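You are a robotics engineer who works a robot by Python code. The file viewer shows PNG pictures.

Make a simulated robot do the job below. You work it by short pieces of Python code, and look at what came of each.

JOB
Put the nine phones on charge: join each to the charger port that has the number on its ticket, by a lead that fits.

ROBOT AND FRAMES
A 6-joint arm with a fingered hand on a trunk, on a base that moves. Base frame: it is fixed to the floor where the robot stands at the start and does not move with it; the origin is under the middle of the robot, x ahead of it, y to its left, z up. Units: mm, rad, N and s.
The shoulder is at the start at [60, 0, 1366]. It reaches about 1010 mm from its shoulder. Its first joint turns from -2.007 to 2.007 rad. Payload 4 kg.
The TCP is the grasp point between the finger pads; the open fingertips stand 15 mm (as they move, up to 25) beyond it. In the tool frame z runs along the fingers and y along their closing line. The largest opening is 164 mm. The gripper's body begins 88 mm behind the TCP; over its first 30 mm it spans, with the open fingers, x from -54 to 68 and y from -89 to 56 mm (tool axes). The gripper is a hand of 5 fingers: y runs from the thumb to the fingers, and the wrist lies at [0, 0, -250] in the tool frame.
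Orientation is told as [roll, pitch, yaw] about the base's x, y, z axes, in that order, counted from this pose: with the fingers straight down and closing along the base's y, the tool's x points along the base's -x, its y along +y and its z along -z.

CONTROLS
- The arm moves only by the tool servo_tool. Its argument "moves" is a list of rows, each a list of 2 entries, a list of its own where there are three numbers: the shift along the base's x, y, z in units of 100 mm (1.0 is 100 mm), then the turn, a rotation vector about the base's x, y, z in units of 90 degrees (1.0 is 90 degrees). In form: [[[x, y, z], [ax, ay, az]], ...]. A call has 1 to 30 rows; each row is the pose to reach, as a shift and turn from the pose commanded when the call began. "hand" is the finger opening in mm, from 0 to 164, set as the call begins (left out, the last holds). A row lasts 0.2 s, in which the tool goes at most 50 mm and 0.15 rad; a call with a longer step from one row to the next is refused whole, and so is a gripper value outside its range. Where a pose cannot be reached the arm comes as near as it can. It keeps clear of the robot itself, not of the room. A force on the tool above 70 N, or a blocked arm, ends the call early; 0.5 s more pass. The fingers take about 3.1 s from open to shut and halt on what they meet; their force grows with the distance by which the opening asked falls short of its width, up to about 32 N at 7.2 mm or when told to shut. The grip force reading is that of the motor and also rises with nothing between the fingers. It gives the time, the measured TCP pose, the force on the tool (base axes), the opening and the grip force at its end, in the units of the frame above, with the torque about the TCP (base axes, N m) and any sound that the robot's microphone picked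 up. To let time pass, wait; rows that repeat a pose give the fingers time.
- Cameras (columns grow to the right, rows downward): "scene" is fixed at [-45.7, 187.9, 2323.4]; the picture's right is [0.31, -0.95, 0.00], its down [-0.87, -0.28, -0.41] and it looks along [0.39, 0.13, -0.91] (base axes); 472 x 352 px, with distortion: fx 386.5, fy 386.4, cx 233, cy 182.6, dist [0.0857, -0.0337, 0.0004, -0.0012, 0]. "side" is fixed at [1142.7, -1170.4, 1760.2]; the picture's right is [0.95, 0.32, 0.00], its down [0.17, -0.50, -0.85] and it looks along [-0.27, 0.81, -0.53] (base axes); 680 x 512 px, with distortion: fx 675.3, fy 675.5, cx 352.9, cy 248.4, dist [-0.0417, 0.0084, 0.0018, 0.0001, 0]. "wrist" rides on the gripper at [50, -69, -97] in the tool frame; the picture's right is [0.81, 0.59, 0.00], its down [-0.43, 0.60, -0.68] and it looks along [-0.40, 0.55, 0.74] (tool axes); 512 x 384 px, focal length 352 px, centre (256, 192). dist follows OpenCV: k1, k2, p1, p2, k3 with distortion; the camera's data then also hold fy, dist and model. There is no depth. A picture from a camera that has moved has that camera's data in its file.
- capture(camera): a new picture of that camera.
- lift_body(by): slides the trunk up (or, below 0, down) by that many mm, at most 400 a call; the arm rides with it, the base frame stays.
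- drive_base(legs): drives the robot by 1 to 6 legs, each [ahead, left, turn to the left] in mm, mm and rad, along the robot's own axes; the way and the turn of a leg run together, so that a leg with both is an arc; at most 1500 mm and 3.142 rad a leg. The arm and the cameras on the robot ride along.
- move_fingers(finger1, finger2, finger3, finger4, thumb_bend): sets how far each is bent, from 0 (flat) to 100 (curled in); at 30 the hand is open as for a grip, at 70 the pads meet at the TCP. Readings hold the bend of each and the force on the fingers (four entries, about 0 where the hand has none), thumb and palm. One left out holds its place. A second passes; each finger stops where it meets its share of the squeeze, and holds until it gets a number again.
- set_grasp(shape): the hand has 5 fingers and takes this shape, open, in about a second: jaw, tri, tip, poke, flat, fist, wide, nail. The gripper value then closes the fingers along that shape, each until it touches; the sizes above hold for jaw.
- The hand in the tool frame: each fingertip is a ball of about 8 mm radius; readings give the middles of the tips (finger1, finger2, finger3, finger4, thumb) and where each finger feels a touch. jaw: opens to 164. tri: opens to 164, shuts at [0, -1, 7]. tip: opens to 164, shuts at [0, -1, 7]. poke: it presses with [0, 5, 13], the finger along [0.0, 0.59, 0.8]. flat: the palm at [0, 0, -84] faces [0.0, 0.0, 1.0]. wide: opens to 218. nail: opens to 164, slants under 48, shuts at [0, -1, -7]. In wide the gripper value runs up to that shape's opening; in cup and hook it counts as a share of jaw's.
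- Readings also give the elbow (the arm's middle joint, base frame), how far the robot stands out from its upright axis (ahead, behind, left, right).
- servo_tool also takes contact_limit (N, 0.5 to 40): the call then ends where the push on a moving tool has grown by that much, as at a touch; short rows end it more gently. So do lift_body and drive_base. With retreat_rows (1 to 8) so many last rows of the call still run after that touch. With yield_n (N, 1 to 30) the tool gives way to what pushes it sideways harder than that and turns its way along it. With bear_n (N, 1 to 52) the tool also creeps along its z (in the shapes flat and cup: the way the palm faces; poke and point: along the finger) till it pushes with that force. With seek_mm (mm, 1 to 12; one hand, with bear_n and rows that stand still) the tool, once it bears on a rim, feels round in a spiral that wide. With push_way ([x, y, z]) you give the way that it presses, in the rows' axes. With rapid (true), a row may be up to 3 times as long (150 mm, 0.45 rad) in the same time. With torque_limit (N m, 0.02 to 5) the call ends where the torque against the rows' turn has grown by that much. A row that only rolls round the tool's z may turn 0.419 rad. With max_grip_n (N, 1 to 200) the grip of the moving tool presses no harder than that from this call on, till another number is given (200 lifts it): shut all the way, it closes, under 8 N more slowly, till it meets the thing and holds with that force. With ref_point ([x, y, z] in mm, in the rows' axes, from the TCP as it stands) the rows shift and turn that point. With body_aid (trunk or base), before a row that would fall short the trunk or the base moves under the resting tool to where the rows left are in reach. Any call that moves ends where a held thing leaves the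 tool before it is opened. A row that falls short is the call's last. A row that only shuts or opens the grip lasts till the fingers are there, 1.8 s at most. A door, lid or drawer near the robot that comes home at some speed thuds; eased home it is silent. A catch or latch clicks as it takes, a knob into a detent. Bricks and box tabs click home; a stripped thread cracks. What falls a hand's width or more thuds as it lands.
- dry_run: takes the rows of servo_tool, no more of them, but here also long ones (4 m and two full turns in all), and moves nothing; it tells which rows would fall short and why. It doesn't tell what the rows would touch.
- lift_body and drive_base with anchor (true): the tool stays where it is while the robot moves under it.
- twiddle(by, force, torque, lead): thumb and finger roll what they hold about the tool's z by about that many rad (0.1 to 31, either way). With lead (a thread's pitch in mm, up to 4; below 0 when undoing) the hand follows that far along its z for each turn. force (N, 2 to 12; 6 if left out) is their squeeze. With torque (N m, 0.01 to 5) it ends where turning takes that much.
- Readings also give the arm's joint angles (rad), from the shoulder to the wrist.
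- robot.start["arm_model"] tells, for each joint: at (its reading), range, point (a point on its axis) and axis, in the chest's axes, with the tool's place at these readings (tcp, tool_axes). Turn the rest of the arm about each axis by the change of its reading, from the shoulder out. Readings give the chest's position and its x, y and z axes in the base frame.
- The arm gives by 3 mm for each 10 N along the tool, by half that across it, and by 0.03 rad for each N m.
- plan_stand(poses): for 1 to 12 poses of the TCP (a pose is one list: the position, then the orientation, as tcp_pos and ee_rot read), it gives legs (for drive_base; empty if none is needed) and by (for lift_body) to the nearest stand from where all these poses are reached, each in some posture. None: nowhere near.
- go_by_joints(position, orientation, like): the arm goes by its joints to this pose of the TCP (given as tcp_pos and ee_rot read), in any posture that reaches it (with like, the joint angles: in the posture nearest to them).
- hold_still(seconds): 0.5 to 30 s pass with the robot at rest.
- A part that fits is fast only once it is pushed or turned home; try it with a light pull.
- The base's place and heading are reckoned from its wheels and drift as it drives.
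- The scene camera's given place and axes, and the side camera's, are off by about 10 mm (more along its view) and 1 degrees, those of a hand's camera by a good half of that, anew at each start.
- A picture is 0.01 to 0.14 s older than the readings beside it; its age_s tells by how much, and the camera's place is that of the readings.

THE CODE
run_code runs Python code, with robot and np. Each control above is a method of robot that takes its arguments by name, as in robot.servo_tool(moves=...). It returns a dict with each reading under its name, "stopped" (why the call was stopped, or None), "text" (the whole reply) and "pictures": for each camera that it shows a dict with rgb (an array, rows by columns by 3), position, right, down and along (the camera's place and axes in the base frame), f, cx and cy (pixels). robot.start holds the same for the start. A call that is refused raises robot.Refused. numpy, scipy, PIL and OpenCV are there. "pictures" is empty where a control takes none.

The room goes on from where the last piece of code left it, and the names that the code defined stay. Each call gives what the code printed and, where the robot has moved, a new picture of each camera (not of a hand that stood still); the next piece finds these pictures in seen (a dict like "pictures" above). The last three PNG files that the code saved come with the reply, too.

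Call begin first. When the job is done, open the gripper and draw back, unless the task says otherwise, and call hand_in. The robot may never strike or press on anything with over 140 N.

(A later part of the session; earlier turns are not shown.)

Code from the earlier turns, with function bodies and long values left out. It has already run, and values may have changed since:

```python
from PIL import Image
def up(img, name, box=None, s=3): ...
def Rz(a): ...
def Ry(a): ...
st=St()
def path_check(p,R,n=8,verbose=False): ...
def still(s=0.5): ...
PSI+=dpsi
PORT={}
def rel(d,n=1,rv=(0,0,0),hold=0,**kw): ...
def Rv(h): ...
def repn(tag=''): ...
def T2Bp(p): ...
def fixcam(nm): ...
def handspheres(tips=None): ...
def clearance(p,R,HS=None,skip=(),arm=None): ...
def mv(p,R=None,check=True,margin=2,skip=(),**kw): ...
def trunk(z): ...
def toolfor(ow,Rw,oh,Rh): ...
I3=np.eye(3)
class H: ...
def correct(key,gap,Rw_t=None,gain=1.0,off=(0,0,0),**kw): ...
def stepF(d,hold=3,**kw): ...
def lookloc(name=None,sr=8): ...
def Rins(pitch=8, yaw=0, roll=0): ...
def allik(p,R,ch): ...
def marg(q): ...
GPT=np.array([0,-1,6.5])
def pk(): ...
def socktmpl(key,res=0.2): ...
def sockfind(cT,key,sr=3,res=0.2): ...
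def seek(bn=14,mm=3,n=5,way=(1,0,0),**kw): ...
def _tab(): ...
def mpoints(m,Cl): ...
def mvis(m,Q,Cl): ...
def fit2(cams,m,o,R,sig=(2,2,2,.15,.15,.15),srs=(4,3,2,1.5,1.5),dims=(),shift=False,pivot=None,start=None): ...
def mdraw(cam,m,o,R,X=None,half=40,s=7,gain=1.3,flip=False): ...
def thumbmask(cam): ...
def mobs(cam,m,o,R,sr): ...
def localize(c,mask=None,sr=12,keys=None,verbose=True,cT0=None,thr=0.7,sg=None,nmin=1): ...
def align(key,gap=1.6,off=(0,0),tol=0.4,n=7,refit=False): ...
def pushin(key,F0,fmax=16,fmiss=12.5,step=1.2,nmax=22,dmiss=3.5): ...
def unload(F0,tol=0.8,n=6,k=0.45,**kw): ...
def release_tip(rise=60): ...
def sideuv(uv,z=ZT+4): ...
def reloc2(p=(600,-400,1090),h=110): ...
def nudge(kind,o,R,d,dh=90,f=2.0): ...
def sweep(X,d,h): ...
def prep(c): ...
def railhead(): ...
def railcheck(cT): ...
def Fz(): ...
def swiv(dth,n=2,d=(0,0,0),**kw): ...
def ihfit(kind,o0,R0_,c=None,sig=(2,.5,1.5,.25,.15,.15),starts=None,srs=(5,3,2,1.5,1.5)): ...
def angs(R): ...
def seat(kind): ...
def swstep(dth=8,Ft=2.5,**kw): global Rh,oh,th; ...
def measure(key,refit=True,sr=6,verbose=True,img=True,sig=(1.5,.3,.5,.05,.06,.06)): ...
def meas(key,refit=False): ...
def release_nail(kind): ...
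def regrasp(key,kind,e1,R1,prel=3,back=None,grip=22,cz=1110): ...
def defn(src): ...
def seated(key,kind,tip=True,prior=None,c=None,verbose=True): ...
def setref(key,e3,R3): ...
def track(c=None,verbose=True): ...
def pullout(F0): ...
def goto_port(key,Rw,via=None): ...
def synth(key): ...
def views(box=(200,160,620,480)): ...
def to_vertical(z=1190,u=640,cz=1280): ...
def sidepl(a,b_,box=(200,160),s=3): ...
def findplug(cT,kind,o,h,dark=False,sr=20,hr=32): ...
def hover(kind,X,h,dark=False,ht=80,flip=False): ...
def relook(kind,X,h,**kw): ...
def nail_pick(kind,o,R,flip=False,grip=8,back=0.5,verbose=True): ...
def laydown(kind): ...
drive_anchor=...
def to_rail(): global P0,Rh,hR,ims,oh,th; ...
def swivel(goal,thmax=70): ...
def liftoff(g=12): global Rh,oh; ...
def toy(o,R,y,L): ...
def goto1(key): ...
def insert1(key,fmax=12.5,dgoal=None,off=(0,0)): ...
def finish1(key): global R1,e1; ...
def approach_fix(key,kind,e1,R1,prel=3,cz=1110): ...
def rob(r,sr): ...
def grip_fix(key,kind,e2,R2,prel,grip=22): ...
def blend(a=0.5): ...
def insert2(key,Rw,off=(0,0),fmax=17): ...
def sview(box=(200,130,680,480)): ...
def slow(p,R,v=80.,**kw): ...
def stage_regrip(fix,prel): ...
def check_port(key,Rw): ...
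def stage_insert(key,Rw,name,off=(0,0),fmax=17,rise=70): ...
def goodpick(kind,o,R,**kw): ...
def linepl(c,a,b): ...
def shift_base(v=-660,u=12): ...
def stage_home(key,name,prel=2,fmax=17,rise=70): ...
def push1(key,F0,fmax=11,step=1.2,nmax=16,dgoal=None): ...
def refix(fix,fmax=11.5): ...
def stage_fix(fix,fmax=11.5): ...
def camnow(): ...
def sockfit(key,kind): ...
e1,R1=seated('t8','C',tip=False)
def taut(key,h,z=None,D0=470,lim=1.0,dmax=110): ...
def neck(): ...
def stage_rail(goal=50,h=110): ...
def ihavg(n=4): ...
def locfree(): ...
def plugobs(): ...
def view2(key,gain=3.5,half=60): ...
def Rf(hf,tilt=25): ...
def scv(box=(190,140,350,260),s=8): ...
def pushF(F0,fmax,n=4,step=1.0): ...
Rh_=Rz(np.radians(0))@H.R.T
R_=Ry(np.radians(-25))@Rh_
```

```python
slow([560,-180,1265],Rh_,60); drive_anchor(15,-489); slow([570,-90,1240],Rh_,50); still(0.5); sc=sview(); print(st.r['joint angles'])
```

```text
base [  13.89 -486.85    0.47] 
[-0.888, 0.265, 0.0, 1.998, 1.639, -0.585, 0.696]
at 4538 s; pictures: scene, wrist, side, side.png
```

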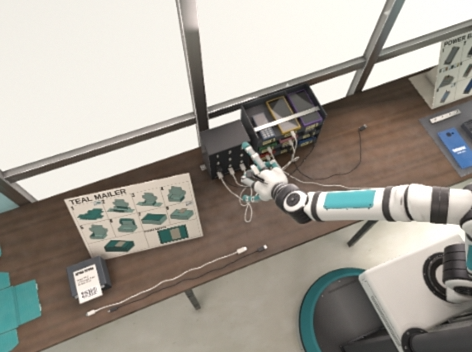

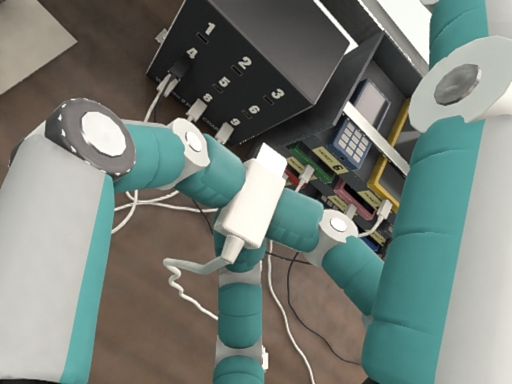

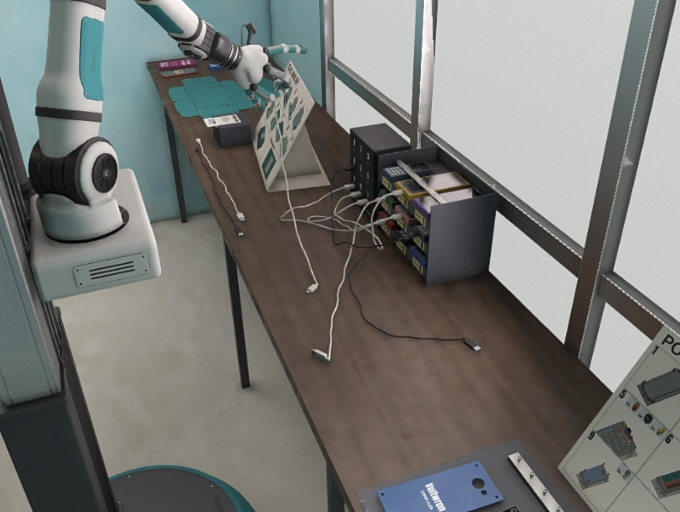

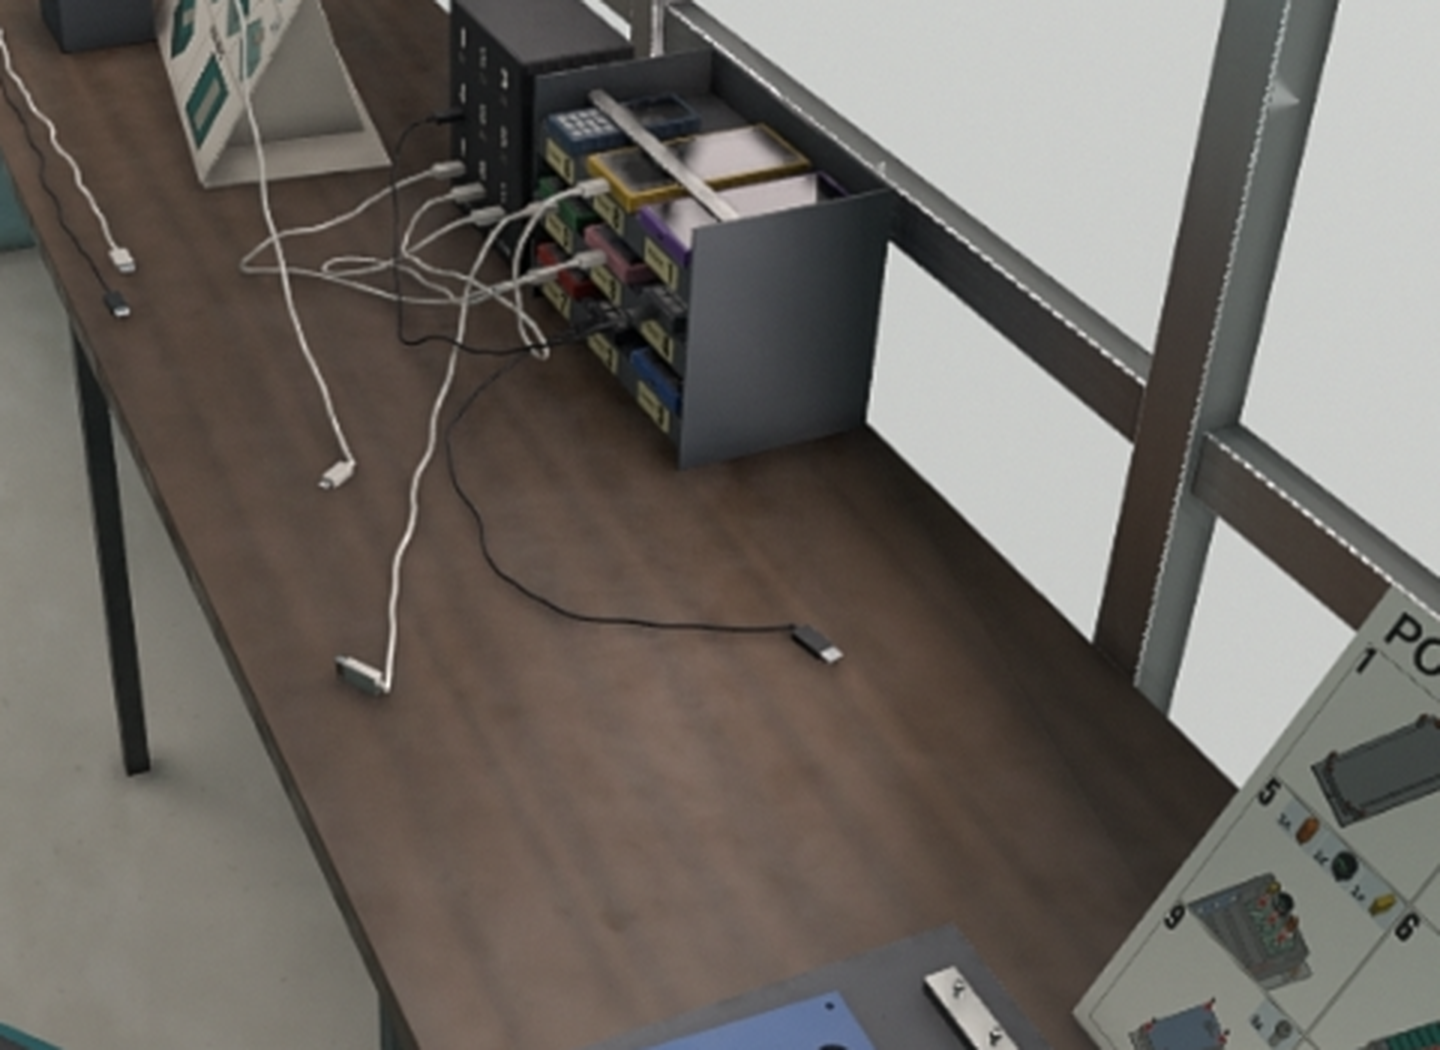

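```python
slow([575,-20,1238],Rh_,40); still(0.5); sc=sview()
p,R=toolfor(PORT['p1']-[29,0,0],I3,H.o,H.R); mv([640,-45,1140],R); mv(p+[-15,0,15],R); mv(p+[0,0,4],R); still(0.7); H.d=None; measure('p1',refit=False,sr=8); ihbest(10); raycorr(); measure('p1',refit=False,sr=4,img=False); print(clearance(*toolfor(PORT['p1']-[3,0,0],I3,H.o,H.R)))
```

```text
loc ['p1', 'pd1', 'p2', 'pd4'] rms 0.53 d [-3.45  4.25 -1.  ] [-0.04  0.03  0.12]
  tip-socket [-20.88   1.79   4.67] eul [-0.08  0.03  0.01]
   40.4 [12.1 -0.9  1.5] th 59 yaw 7 roll -12 [[-12.1, -7.1, -2.9], [-12.5, 10.1, -3.2]]
   39.6 [12.  -0.8  1.6] th 60 yaw 6 roll -14 [[-12.0, -7.1, -3.1], [-12.7, 10.1, -2.9]]
   38.9 [11.9 -0.7  1.6] th 61 yaw 5 roll -12 [[-11.9, -7.2, -2.9], [-12.6, 10.0, -3.3]]
   31.7 [11.8 -0.4  1.6] th 64 yaw 2 roll -8 [[-11.3, -7.7, -2.9], [-12.7, 9.4, -4.8]]
   25.1 [12.1 -0.6  1.6] th 58 yaw 4 roll -16 [[-11.8, -7.1, -3.2], [-13.1, 10.0, -2.3]]
  raycorr 1.26 -0.48 [12.3 -1.2  1.1]
  loc ['p1', 'pd1', 'p2', 'pd4'] rms 0.53 d [-0.07  0.06  0.02] [-0.06  0.01  0.1 ]
  tip-socket [-21.11   4.24   4.54] eul [3.01 3.22 6.48]
(5.8, 'charger', 'finger2.2')
at 4548 s; pictures: scene, wrist, side, side.png, ih2.png
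```

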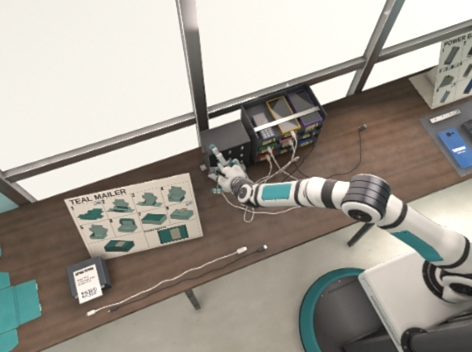

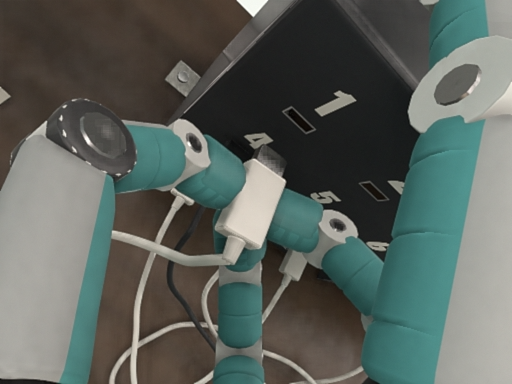

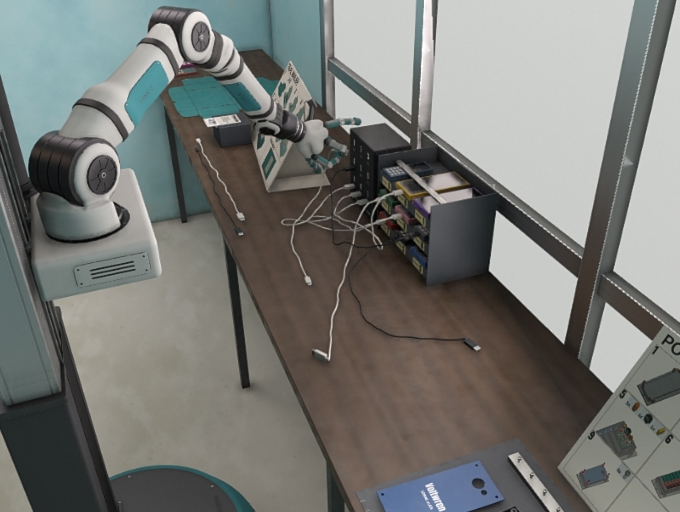

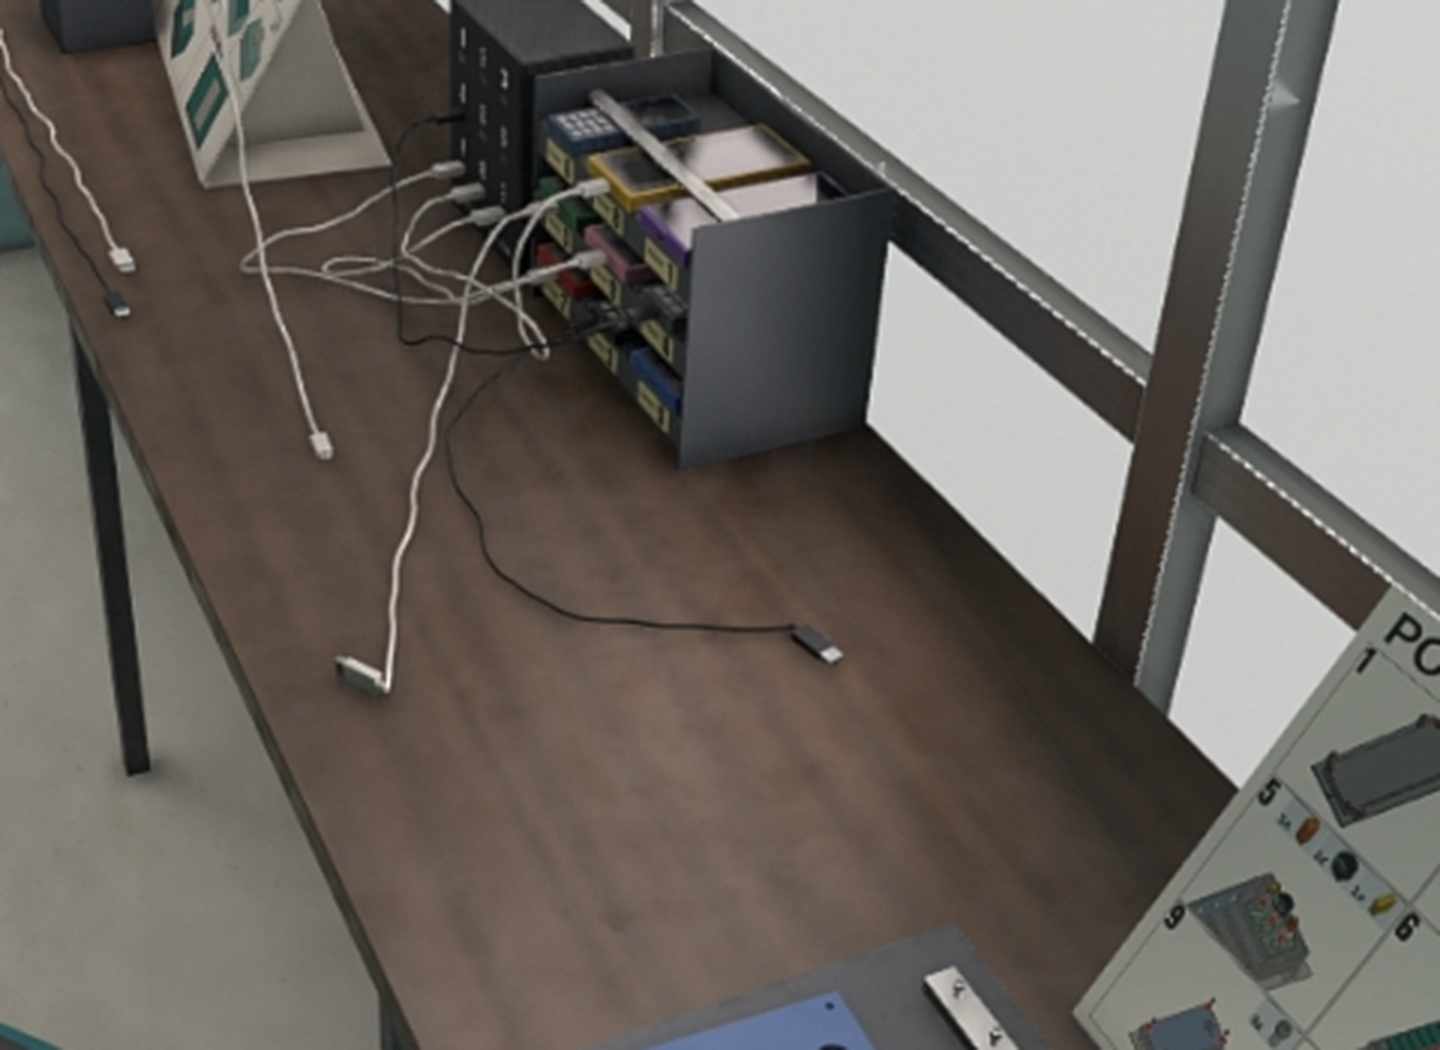

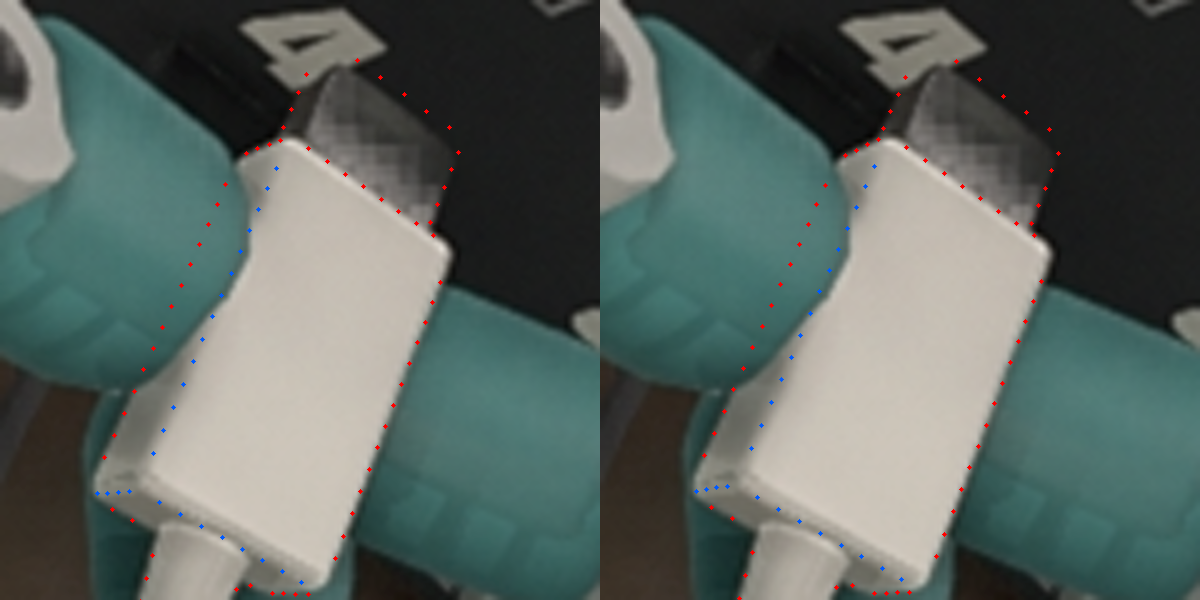

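```python
correct('p1',14,gain=0.9,contact_limit=3); still(0.5); measure('p1',refit=True,sr=5,img=False); line2('p1'); e,F=push2('p1',H.F0); repn()
```

```text
loc ['p1', 'pd1', 'p2'] rms 0.58 d [ 0.11 -1.35 -0.14] [-0.04 -0.02  0.08]
  ih [12.11 -0.78  1.89] th 60 yaw 5 roll -13 73 40.6
  tip-socket [-14.85   0.13  -0.34] eul [-0.72  1.3  -0.97]
  loc ['p1', 'pd1', 'p2'] rms 0.59 d [ 0.31 -0.42  0.53] [-0.04 -0.03  0.08]
  tip-socket [-5.27 -0.61 -0.35] eul [ 0.13  0.24 -0.38]
   align [[-4.8, 0.1, 0.4], [-1.1, -0.3, 0.0]]
 p [ 754.63  -36.33 1007.03] w 8.0 gf 11.5 ff [0.0, 11.4, 1.0, 0.0, 11.4, 0.0] F [ 0.3  -0.17 -0.2 ] tips [6.7, 11.5, -7.5] [-5.0, 5.5, -9.0] [0.6, -11.8, -7.9] [[4.8, 8.0, -7.3], [1.2, 5.8, -12.1], [1.4, -7.5, -6.6]] 
   push 0.1,-1.1,-1.5|-0.6,0.3,0.0  0.0,0.5,0.4|0.1,-0.0,0.2  1.3,-0.9,-0.9|-0.2,0.8,-0.4  2.2,-0.5,-0.5|-2.4,-0.3,-1.6  2.8,-0.4,-0.8|-3.9,-0.6,-1.5  3.2,-0.4,-1.1|-4.9,-1.0,-1.3  4.7,-0.8,-1.8|-4.4,-0.7,-0.3  4.9,-0.8,-1.6|-5.4,-0.8,-1.0  5.9,-1.2,-2.7|-6.0,-0.1,-0.8  6.0,-0.5,-2.8|-7.3,-1.2,-0.2  6.2,-0.5,-2.2|-7.2,-0.3,-0.8  7.3,-0.6,-2.7|-9.2,-0.7,-0.4
 p [ 761.2   -35.93 1004.23] w 8.9 gf 11.9 ff [0.0, 13.3, 2.4, 0.1, 12.2, 0.0] F [-8.85 -0.82 -0.57] tips [7.1, 11.5, -8.0] [-5.9, 6.1, -8.9] [0.5, -11.1, -8.1] [[5.1, 8.4, -7.7], [0.1, 5.3, -12.7], [1.0, -6.5, -8.4]]
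at 4565 s; pictures: scene, wrist, side, ih.png
```

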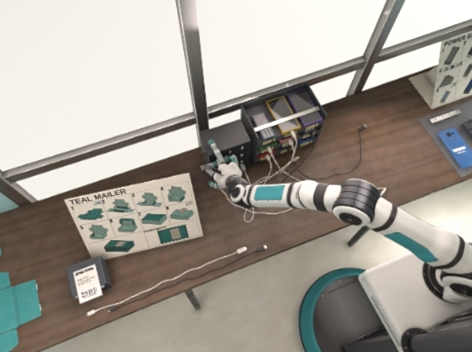

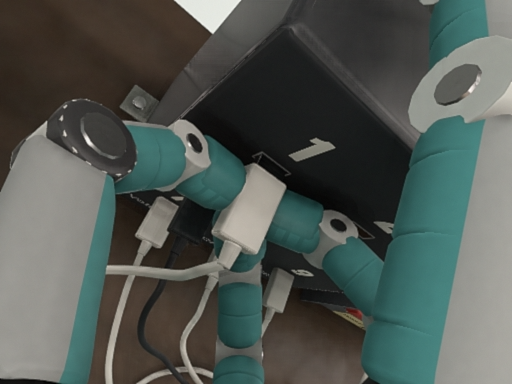

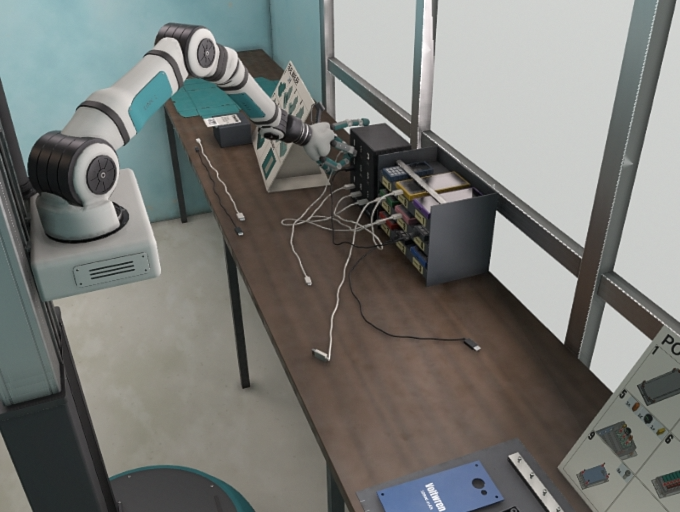

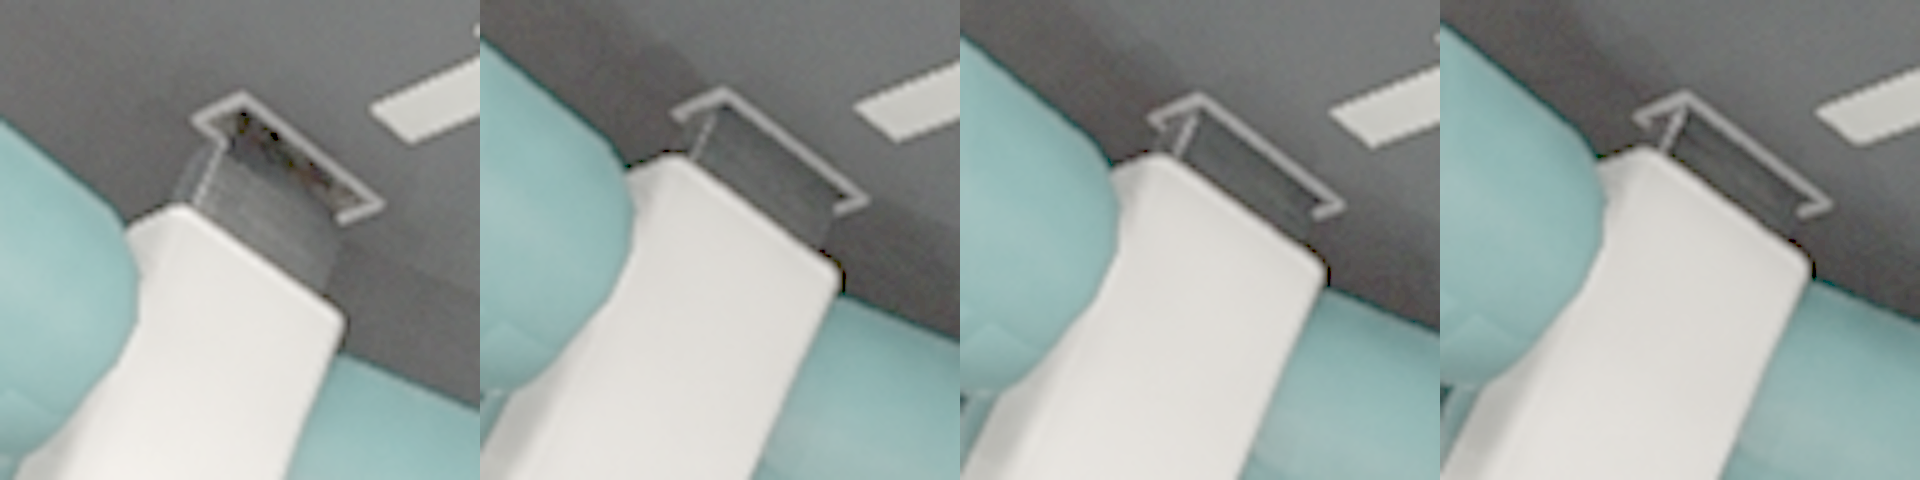

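```python
defn('''
def finish2(key,fmax=11):
    global e1,R1
    pushF(H.F0,fmax); print('  unload',unload(H.F0,tol=0.8).round(1)); im0=sockfit(key,H.kind); dep=MODEL[H.kind]['l']+(H.so-PORT[key])[0]
    if dep<0.42*MODEL[H.kind]['l']: Image.fromarray(im0).save('ih.png'); raise RuntimeError('shallow')
    w=MODEL[H.kind]['w']
    for w_ in (w-1,w+5,w+14): hand(round(w_),6)
    p,R=poseT(); im1=sockfit(key,H.kind)
    for d_,w_ in ((-R[:,2]*8,44),(-R[:,2]*10+[0,0,4],60),(-R[:,2]*15+[0,0,6],70)): rel(d_,2,hold=3,hand=w_)
    still(0.5); im2=sockfit(key,H.kind); Image.fromarray(np.hstack([im0,im1,im2])).save('ih.png'); e1,R1=H.so-PORT[key],H.sR
''')
finish2('p1')
```

```text
[-10.   -1.4  -0.4] [ 761.5  -35.7 1004. ]
    [-10.9  -1.4  -1. ] [ 762.3  -37.1 1004.1]
    [-11.7  -1.4  -1. ] [ 762.7  -37.1 1004. ]
  unload [-0.2  0.6  0.7]
  fit [-3.2 -1.1 -1.1] [-0.2 -2.3  3.3] 28.1 True
  fit [-3.2 -1.  -1.3] [-0.5 -3.5  1. ] 51.7 True
  fit [-3.7 -0.5 -0.4] [-1.3 -3.   0.7] 61.5 True
at 4580 s; pictures: scene, wrist, side, ih.png
```

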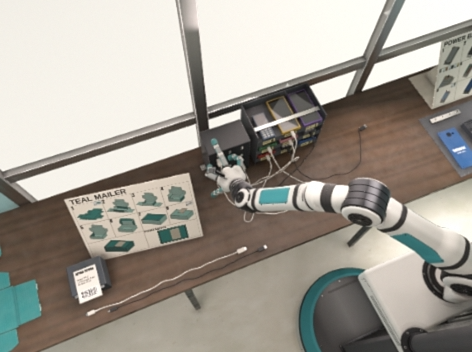

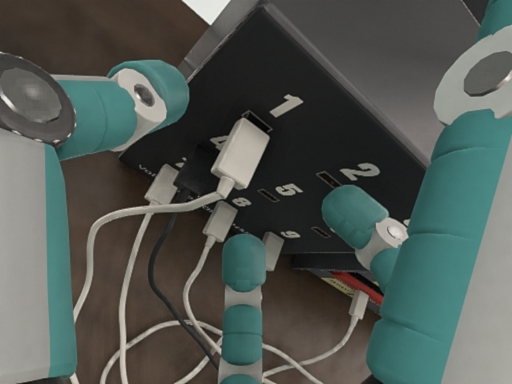

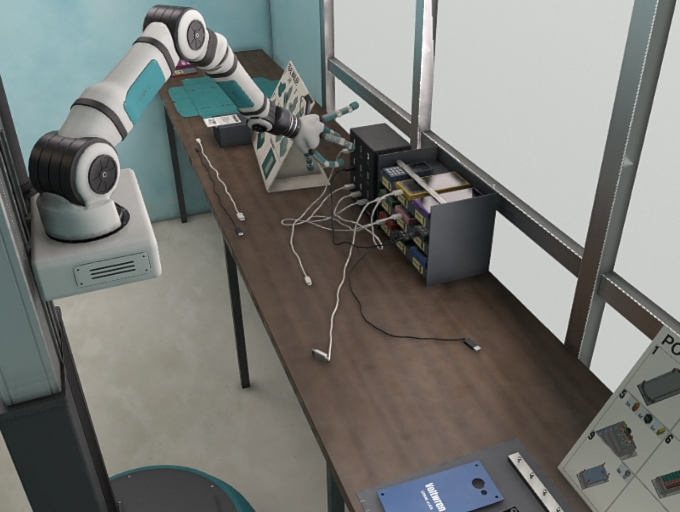

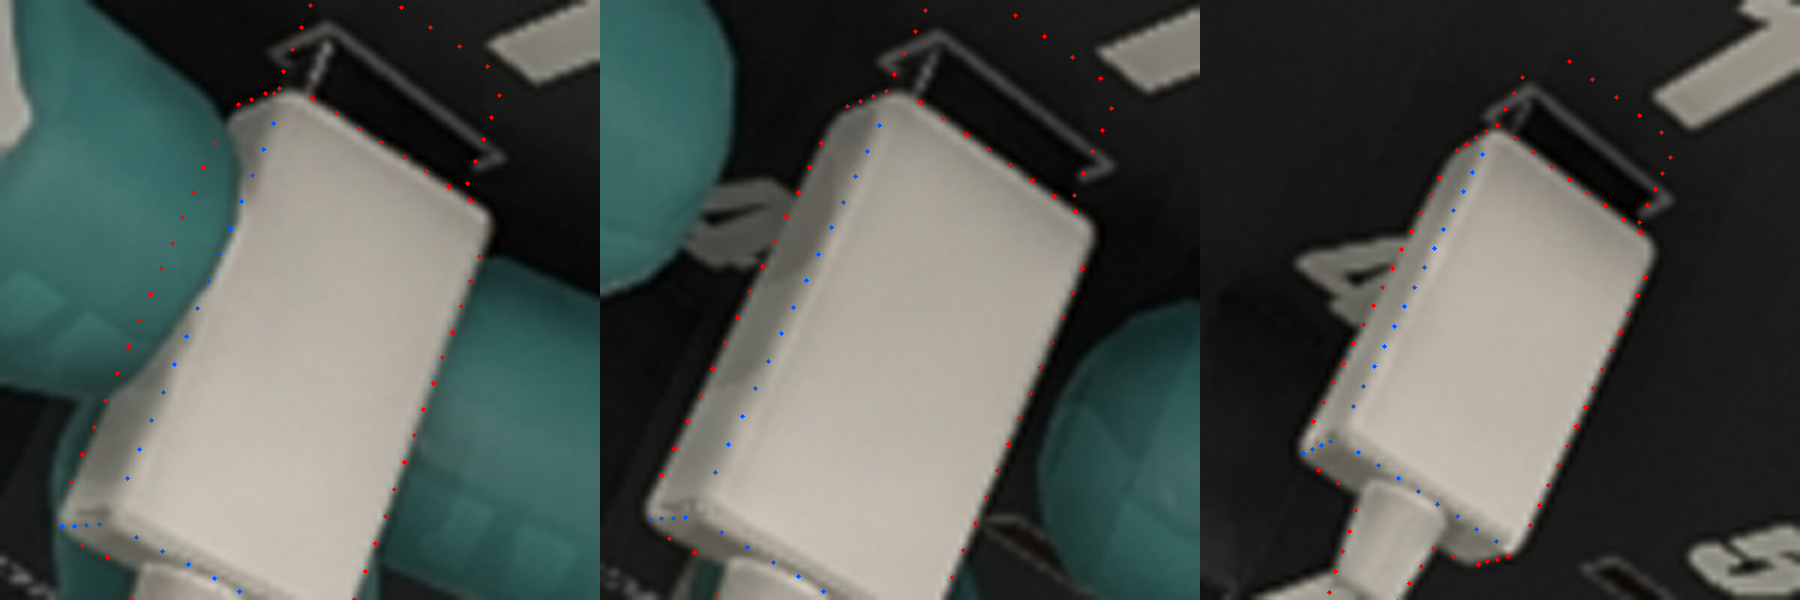

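```python
cV1=H.cT
defn('''
def approach_first(key,kind,e1,R1,prel=3,cz=1110):
    m=MODEL[kind]; back=m['L']-9; o1=PORT[key]+e1; G=o1-back*R1[:,0]; a=eul(R1); Rg=Rins(a[1]+prel,a[2]*0.5); pg=G-Rg@GPT
    p,R=poseT(); mv([min(p[0],700),p[1],1115],R); upd(robot.set_grasp(shape='tip')); hand(52,3,max_grip_n=200)
    if key in ('t1','t8') and baseT()[1]>-620: drive_to(12,-660,anchor=True); print('  base',baseT(),st.r['stopped'] or '')
    mv([690,min(pg[1],-75),1130],R); mv([690,min(pg[1],-75),1125],Rins(22,0,-25)); trunk(cz); mv(pg+[-12,0,75],Rins(max(12,a[1]+prel))); still(0.6)
    c=snap(); cc,d=localize(c,mask=handmask(c),sr=12,verbose=False); H.v=[]
    if cc is not None: absorb(c,cc,d); H.d=np.r_[0,0,d[2]/2,0,0,0]; H.v.append(prep(cc))
    else: H.d=np.zeros(6); print('no fix'); H.v.append(prep(corr(c)))
''')
approach_first('p1','A',e1,R1,3); cV2=H.v[0]; up(cV1['rgb'],'w1.png',s=2); up(cV2['rgb'],'w2.png',s=2); sc=fixcam('side'); up(sc['rgb'],'side.png',box=(270,110,450,300),s=5)
```

```text
at 4594 s; pictures: scene, wrist, side, w1.png, w2.png, side.png
```

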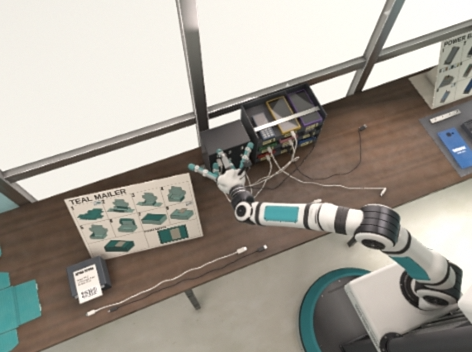

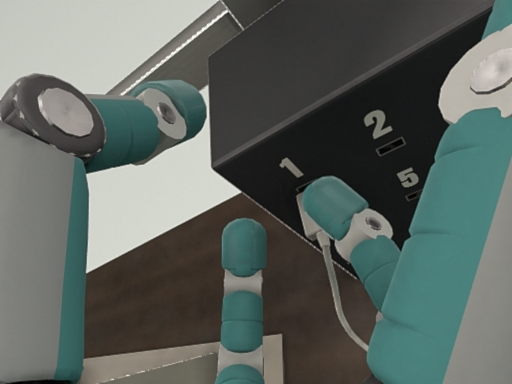

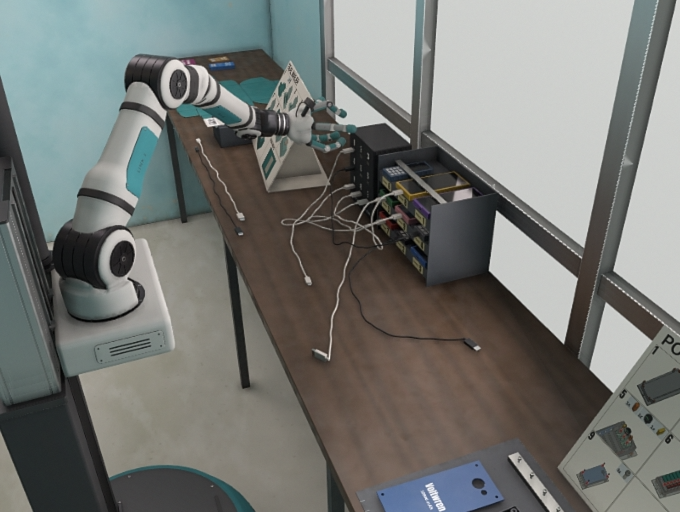

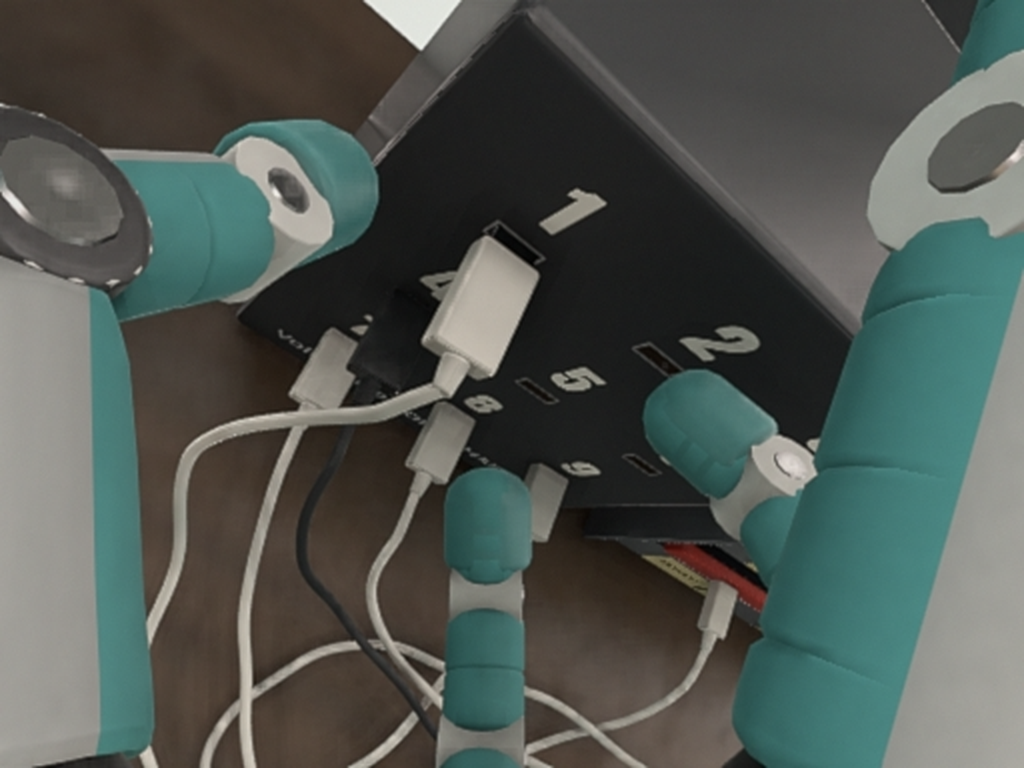

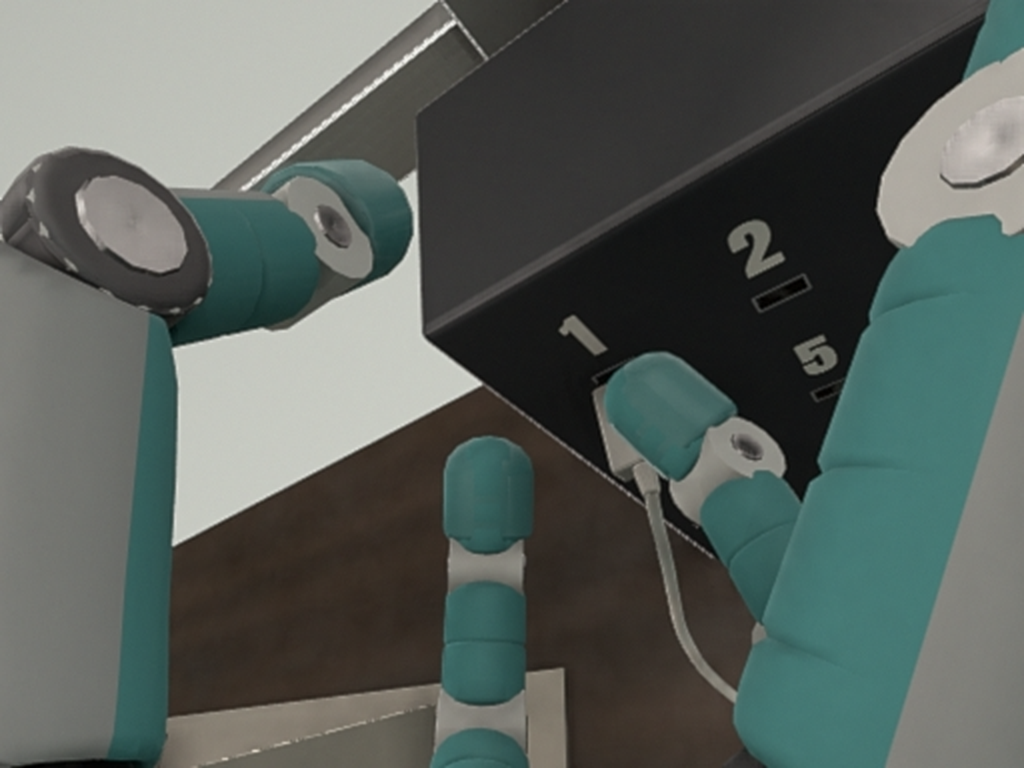

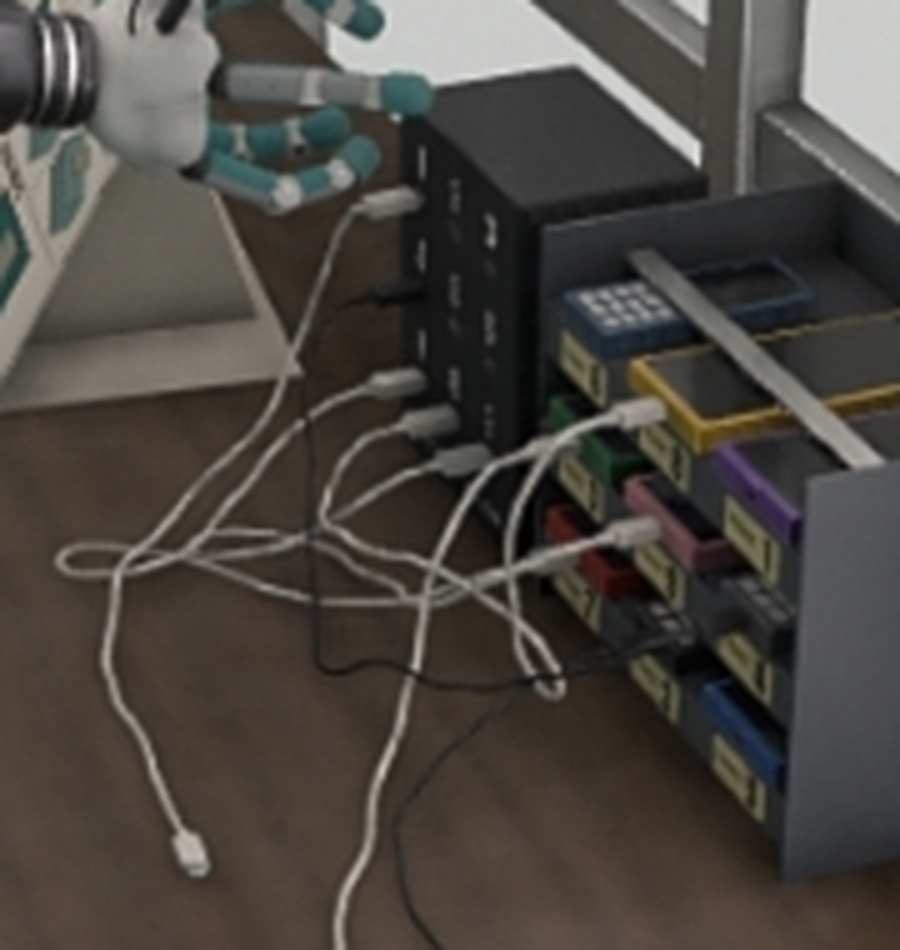

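```python
cab=curve3(cV1,[(440,390),(400,407),(340,417),(270,421),(220,433),(190,458),(181,500)],cV2,[(650,490),(660,540),(671,590),(683,635),(705,672),(736,700)],zr=(880,1030))
print((cab-PORT['p1']).round(0))
for w_,tips in (('52',st.r['fingertips']),('22',[[112,-37,-10],[12.2,15.3,6.9],[-12.2,15.3,6.9],[-112,-37,-10],[0,-20,7]]),('shut',[[89.4,-28.8,5.7],[6.5,7.6,7],[-6.5,7.6,7],[-89.4,-28.8,5.7],[0,-10,7]])):
    S_,nm=handspheres(tips); Rg=Rins(0); G=PORT['p1']+e1-19*R1[:,0]; P_=G-Rg@GPT+S_[:,:3]@Rg.T
    D=np.linalg.norm(P_[:,None]-cab[None],axis=2)-S_[:,3:4]-2; i,j=np.unravel_index(D.argmin(),D.shape); print(w_,D.min().round(1),nm[i],(P_[i]-PORT['p1']).round(0),j)
```

```text
(440, 390) [ 730.  -37. 1013.] 0.1
(400, 407) [ 725.  -33. 1005.] 0.4
(340, 417) [721. -27. 988.] 0.1
(270, 421) [718. -18. 963.] 0.2
(220, 433) [712. -11. 944.] 0.3
(190, 458) [705. -10. 928.] 0.1
(181, 500) [695. -14. 920.] 2.1
[[-39.  -1.  -2.]
 [-44.   3. -10.]
 [-48.   9. -27.]
 [-51.  18. -52.]
 [-57.  25. -71.]
 [-64.  26. -87.]
 [-74.  22. -95.]]
52 2.7 finger3.1 [-49.  30. -45.] 3
22 2.2 finger3.1 [-41.  20. -31.] 2
shut -4.5 finger3.1 [-49.  16. -25.] 2
at 4594 s; pictures: none, as the robot has not moved
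```

```python
approach_last('p1','A',e1,R1,3); print(H.score)
grip_fix('p1','A',H.e2,H.R2,3); pullout(H.F0); track(); Image.fromarray(np.hstack([H.im,H.tim])).save('ih.png'); repn(); H.bias=np.zeros(3); Rw=np.eye(3); print(check_port('p5',Rw))
```

```text
seated p1 [-4.26 -0.19 -0.15] [-1.  -2.4  1. ] 82 0.32 53.7 
  q [-0.819, 0.892, 0.0, 1.48, 0.983, -1.08, 2.529]
53.7
  seated p1 [-4.47 -0.22 -0.02] [-1.  -2.3  1.2] 83 0.3 55.9 
  seated p1 [-4.1  -0.22  0.05] [-0.4 -1.2  0.4] 62 0.33 37.2 
  grip err [-0.9 -1.2 -1.7] F [ 0.   0.2 -0.4]
  gripped p [ 738.55  -35.48 1014.76] w 3.7 gf 21.8 ff [0.0, 14.7, 15.9, 0.0, 21.2, 0.0] F [-1.01  0.09 -0.68] tips [5.6, 9.3, 5.4] [-6.0, 8.9, 7.7] [0.5, -9.2, 7.7] [[3.7, 4.3, 6.6], [-3.9, 4.5, 7.0], [-0.9, -4.1, 6.3]] 
  seated p1 [-4.57 -0.23 -0.1 ] [-0.4 -2.4  0.7] 47 0.49 24.5 
  inhand [-0.04 -0.29 26.  ] [ 3.1 -0.2 -0.2]
  pull [2.3, 4.2, -0.2, 0.0, -0.3]
  track d [ 0.16 -0.06  0.04] [-0.1 -0.1 -0.3] 26.8 ref 25.2
 p [ 720.36  -34.9  1015.26] w 3.7 gf 22.1 ff [0.0, 14.5, 15.5, 0.0, 21.3, 0.0] F [ 0.13  0.14 -0.42] tips [6.7, 9.2, 6.0] [-6.0, 8.9, 7.7] [0.5, -9.2, 7.7] [[3.3, 4.8, 5.9], [-3.8, 4.9, 7.3], [-0.6, -4.5, 6.5]] 
  tool [0.2 3.2 0.1] 0.0 [-0.75  0.96  0.    1.55  0.9  -1.08  2.67] (9.9, 'charger', 'thumb_bend.2')
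True
at 4617 s; pictures: scene, wrist, side, ih.png
```

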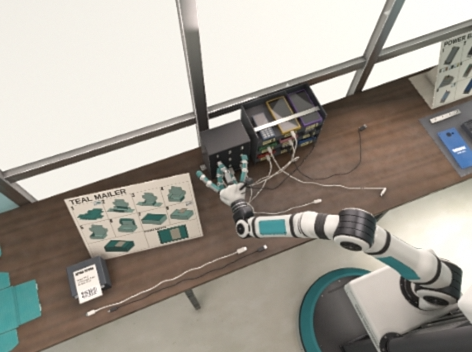

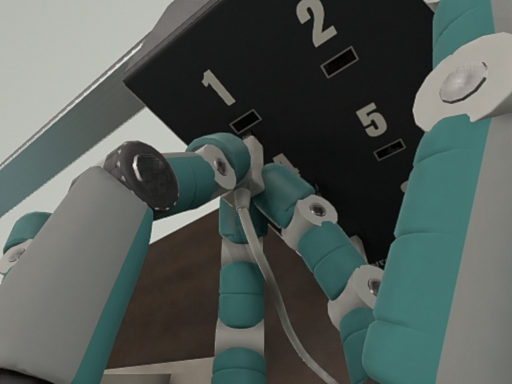

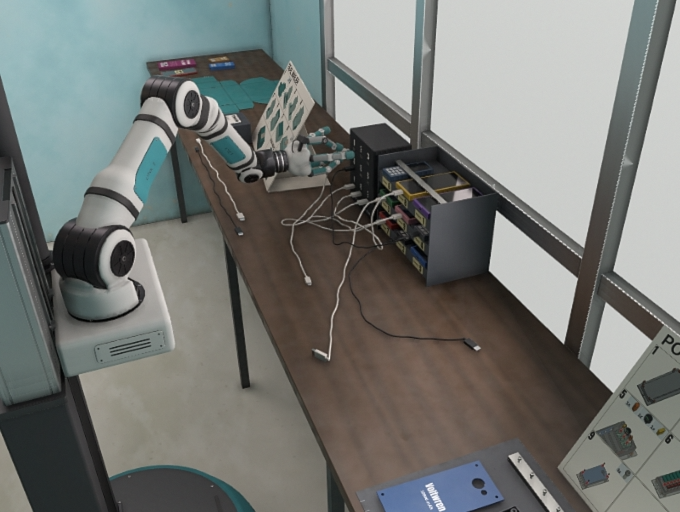

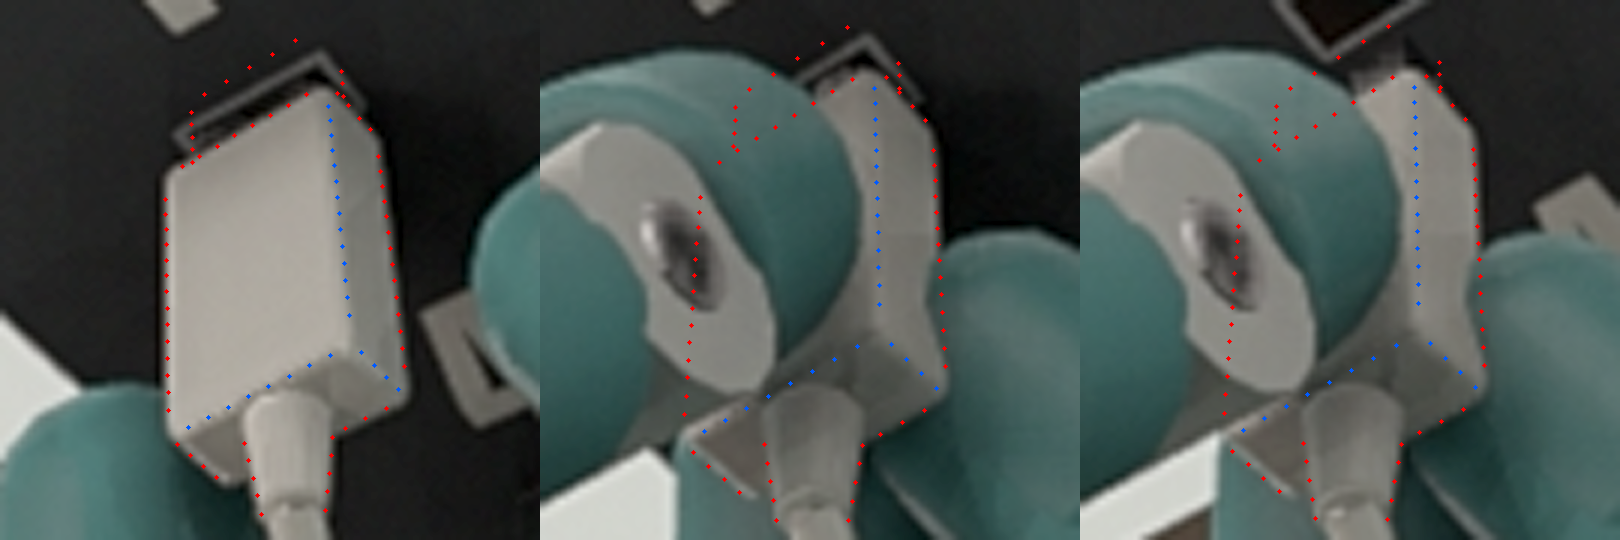

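```python
goto_port('p5',Rw); print(stage_insert('p5',Rw,'L4',rise=30))
```

```text
q [-0.787, 0.916, 0.0, 1.639, 0.911, -1.122, 2.7] F [ 0.4  0.2 -0.6]
  loc ['p1', 'pd1', 'p2', 'pd4', 'p5', 'pd5', 'pd9'] rms 0.44 d [-0.98 -1.6   0.36] [ 0.01  0.03 -0.02]
  tip-socket [-18.26  -0.89   3.04] eul [0.22 0.11 0.3 ]
   align [[-3.5, -0.1, 0.1], [-1.2, 0.8, -0.5], [-1.2, -0.1, 0.2]]
  F1 [ 0.4 -0.1 -0. ] eul [-0.1 -0.2 -0.2] tool [ 0.2  3.  -0.1]
   push -0.7,-0.0,-0.2|-0.4,0.2,0.1  0.9,-0.2,-0.8|-0.1,0.3,-0.1  0.8,-0.8,0.5|-1.7,0.2,0.1  2.1,-0.1,0.0|-3.2,0.0,0.6  2.4,-0.3,0.3|-3.8,-0.1,0.3  3.1,-0.6,0.4|-4.9,0.3,0.2  4.4,-0.3,0.2|-6.9,0.3,-0.1  5.9,0.3,-0.6|-8.4,0.1,0.7  6.9,0.5,-0.8|-9.8,0.1,0.8  6.7,-0.1,-0.2|-11.7,0.4,0.3  8.9,-0.5,0.2|-9.8,0.9,0.3  10.3,-0.2,0.0|-10.2,0.3,0.1  10.6,0.0,0.0|-13.3,-0.6,0.6  10.8,0.1,-0.1|-15.7,-0.6,0.5  10.9,0.1,-0.0|-17.8,0.0,0.5
  track d [-1.45 -0.41  0.37] [-0.2 -1.2 -0.8] 24.0 ref 25.2
[ 0.24  0.4  -1.14]
  seated p5 [ 0.65 -0.09  0.11] [-0.1 -0.7 -0.6] 84 0.38 54.0 
True
at 4652 s; pictures: scene, wrist, side, ih.png
```

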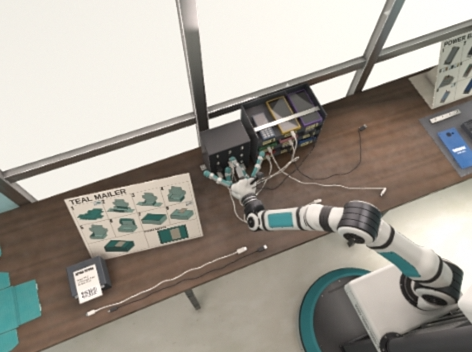

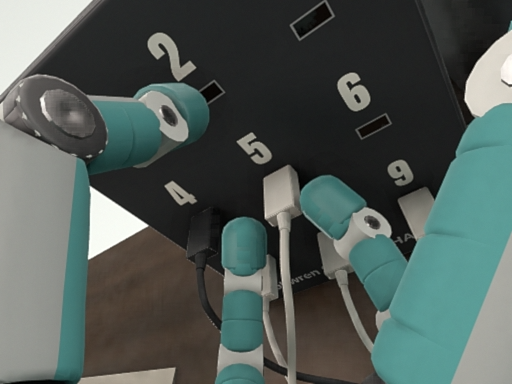

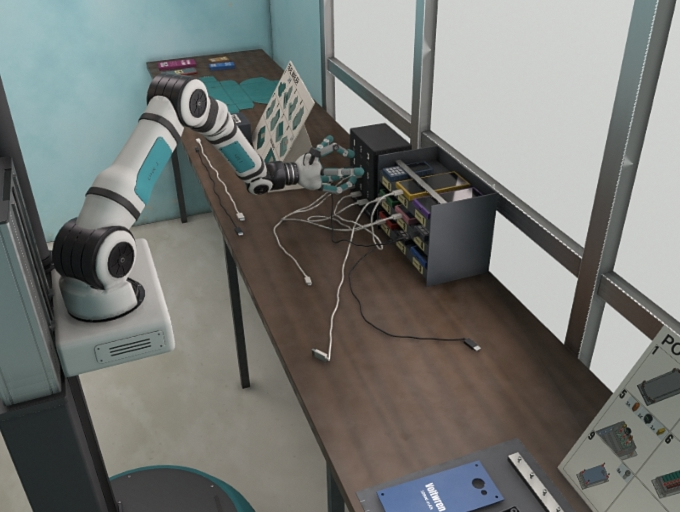

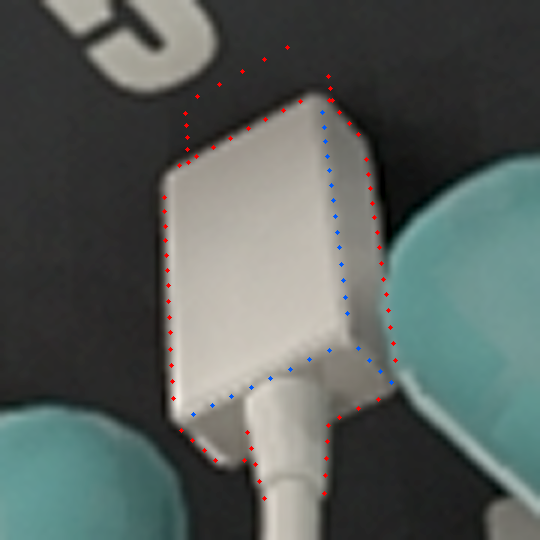

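```python
plugobs(); rel([-6,0,40],4,hold=1,contact_limit=4); to_vertical(); sc=sview(); H.kind='C'; H.dark=False; H.bias=np.zeros(3); H.off=np.zeros(2)
X,h=sidepl((316,433),(327,462),box=(200,130)); print(X,h); mv([580,-420,1100],Rv(-40)); drive_anchor(15,-230)
o,R=hover('C',X,h); Image.fromarray(H.im).save('ih.png'); print(st.r['joint angles'])
```

```text
vertical [0.016, 0.459, 0.0, 1.634, 0.003, 1.045, 1.569]
[ 515.2  -357.93  855.3 ] -96.19114965052587
base [  18.88 -227.78    0.58] 
plug [ 517.  -377.7  855. ] -96.1 95 0.5 58.9
[0.333, 0.712, 0.0, 1.944, -0.002, 0.483, 2.929]
at 4680 s; pictures: scene, wrist, side, side.png, ih.png
```

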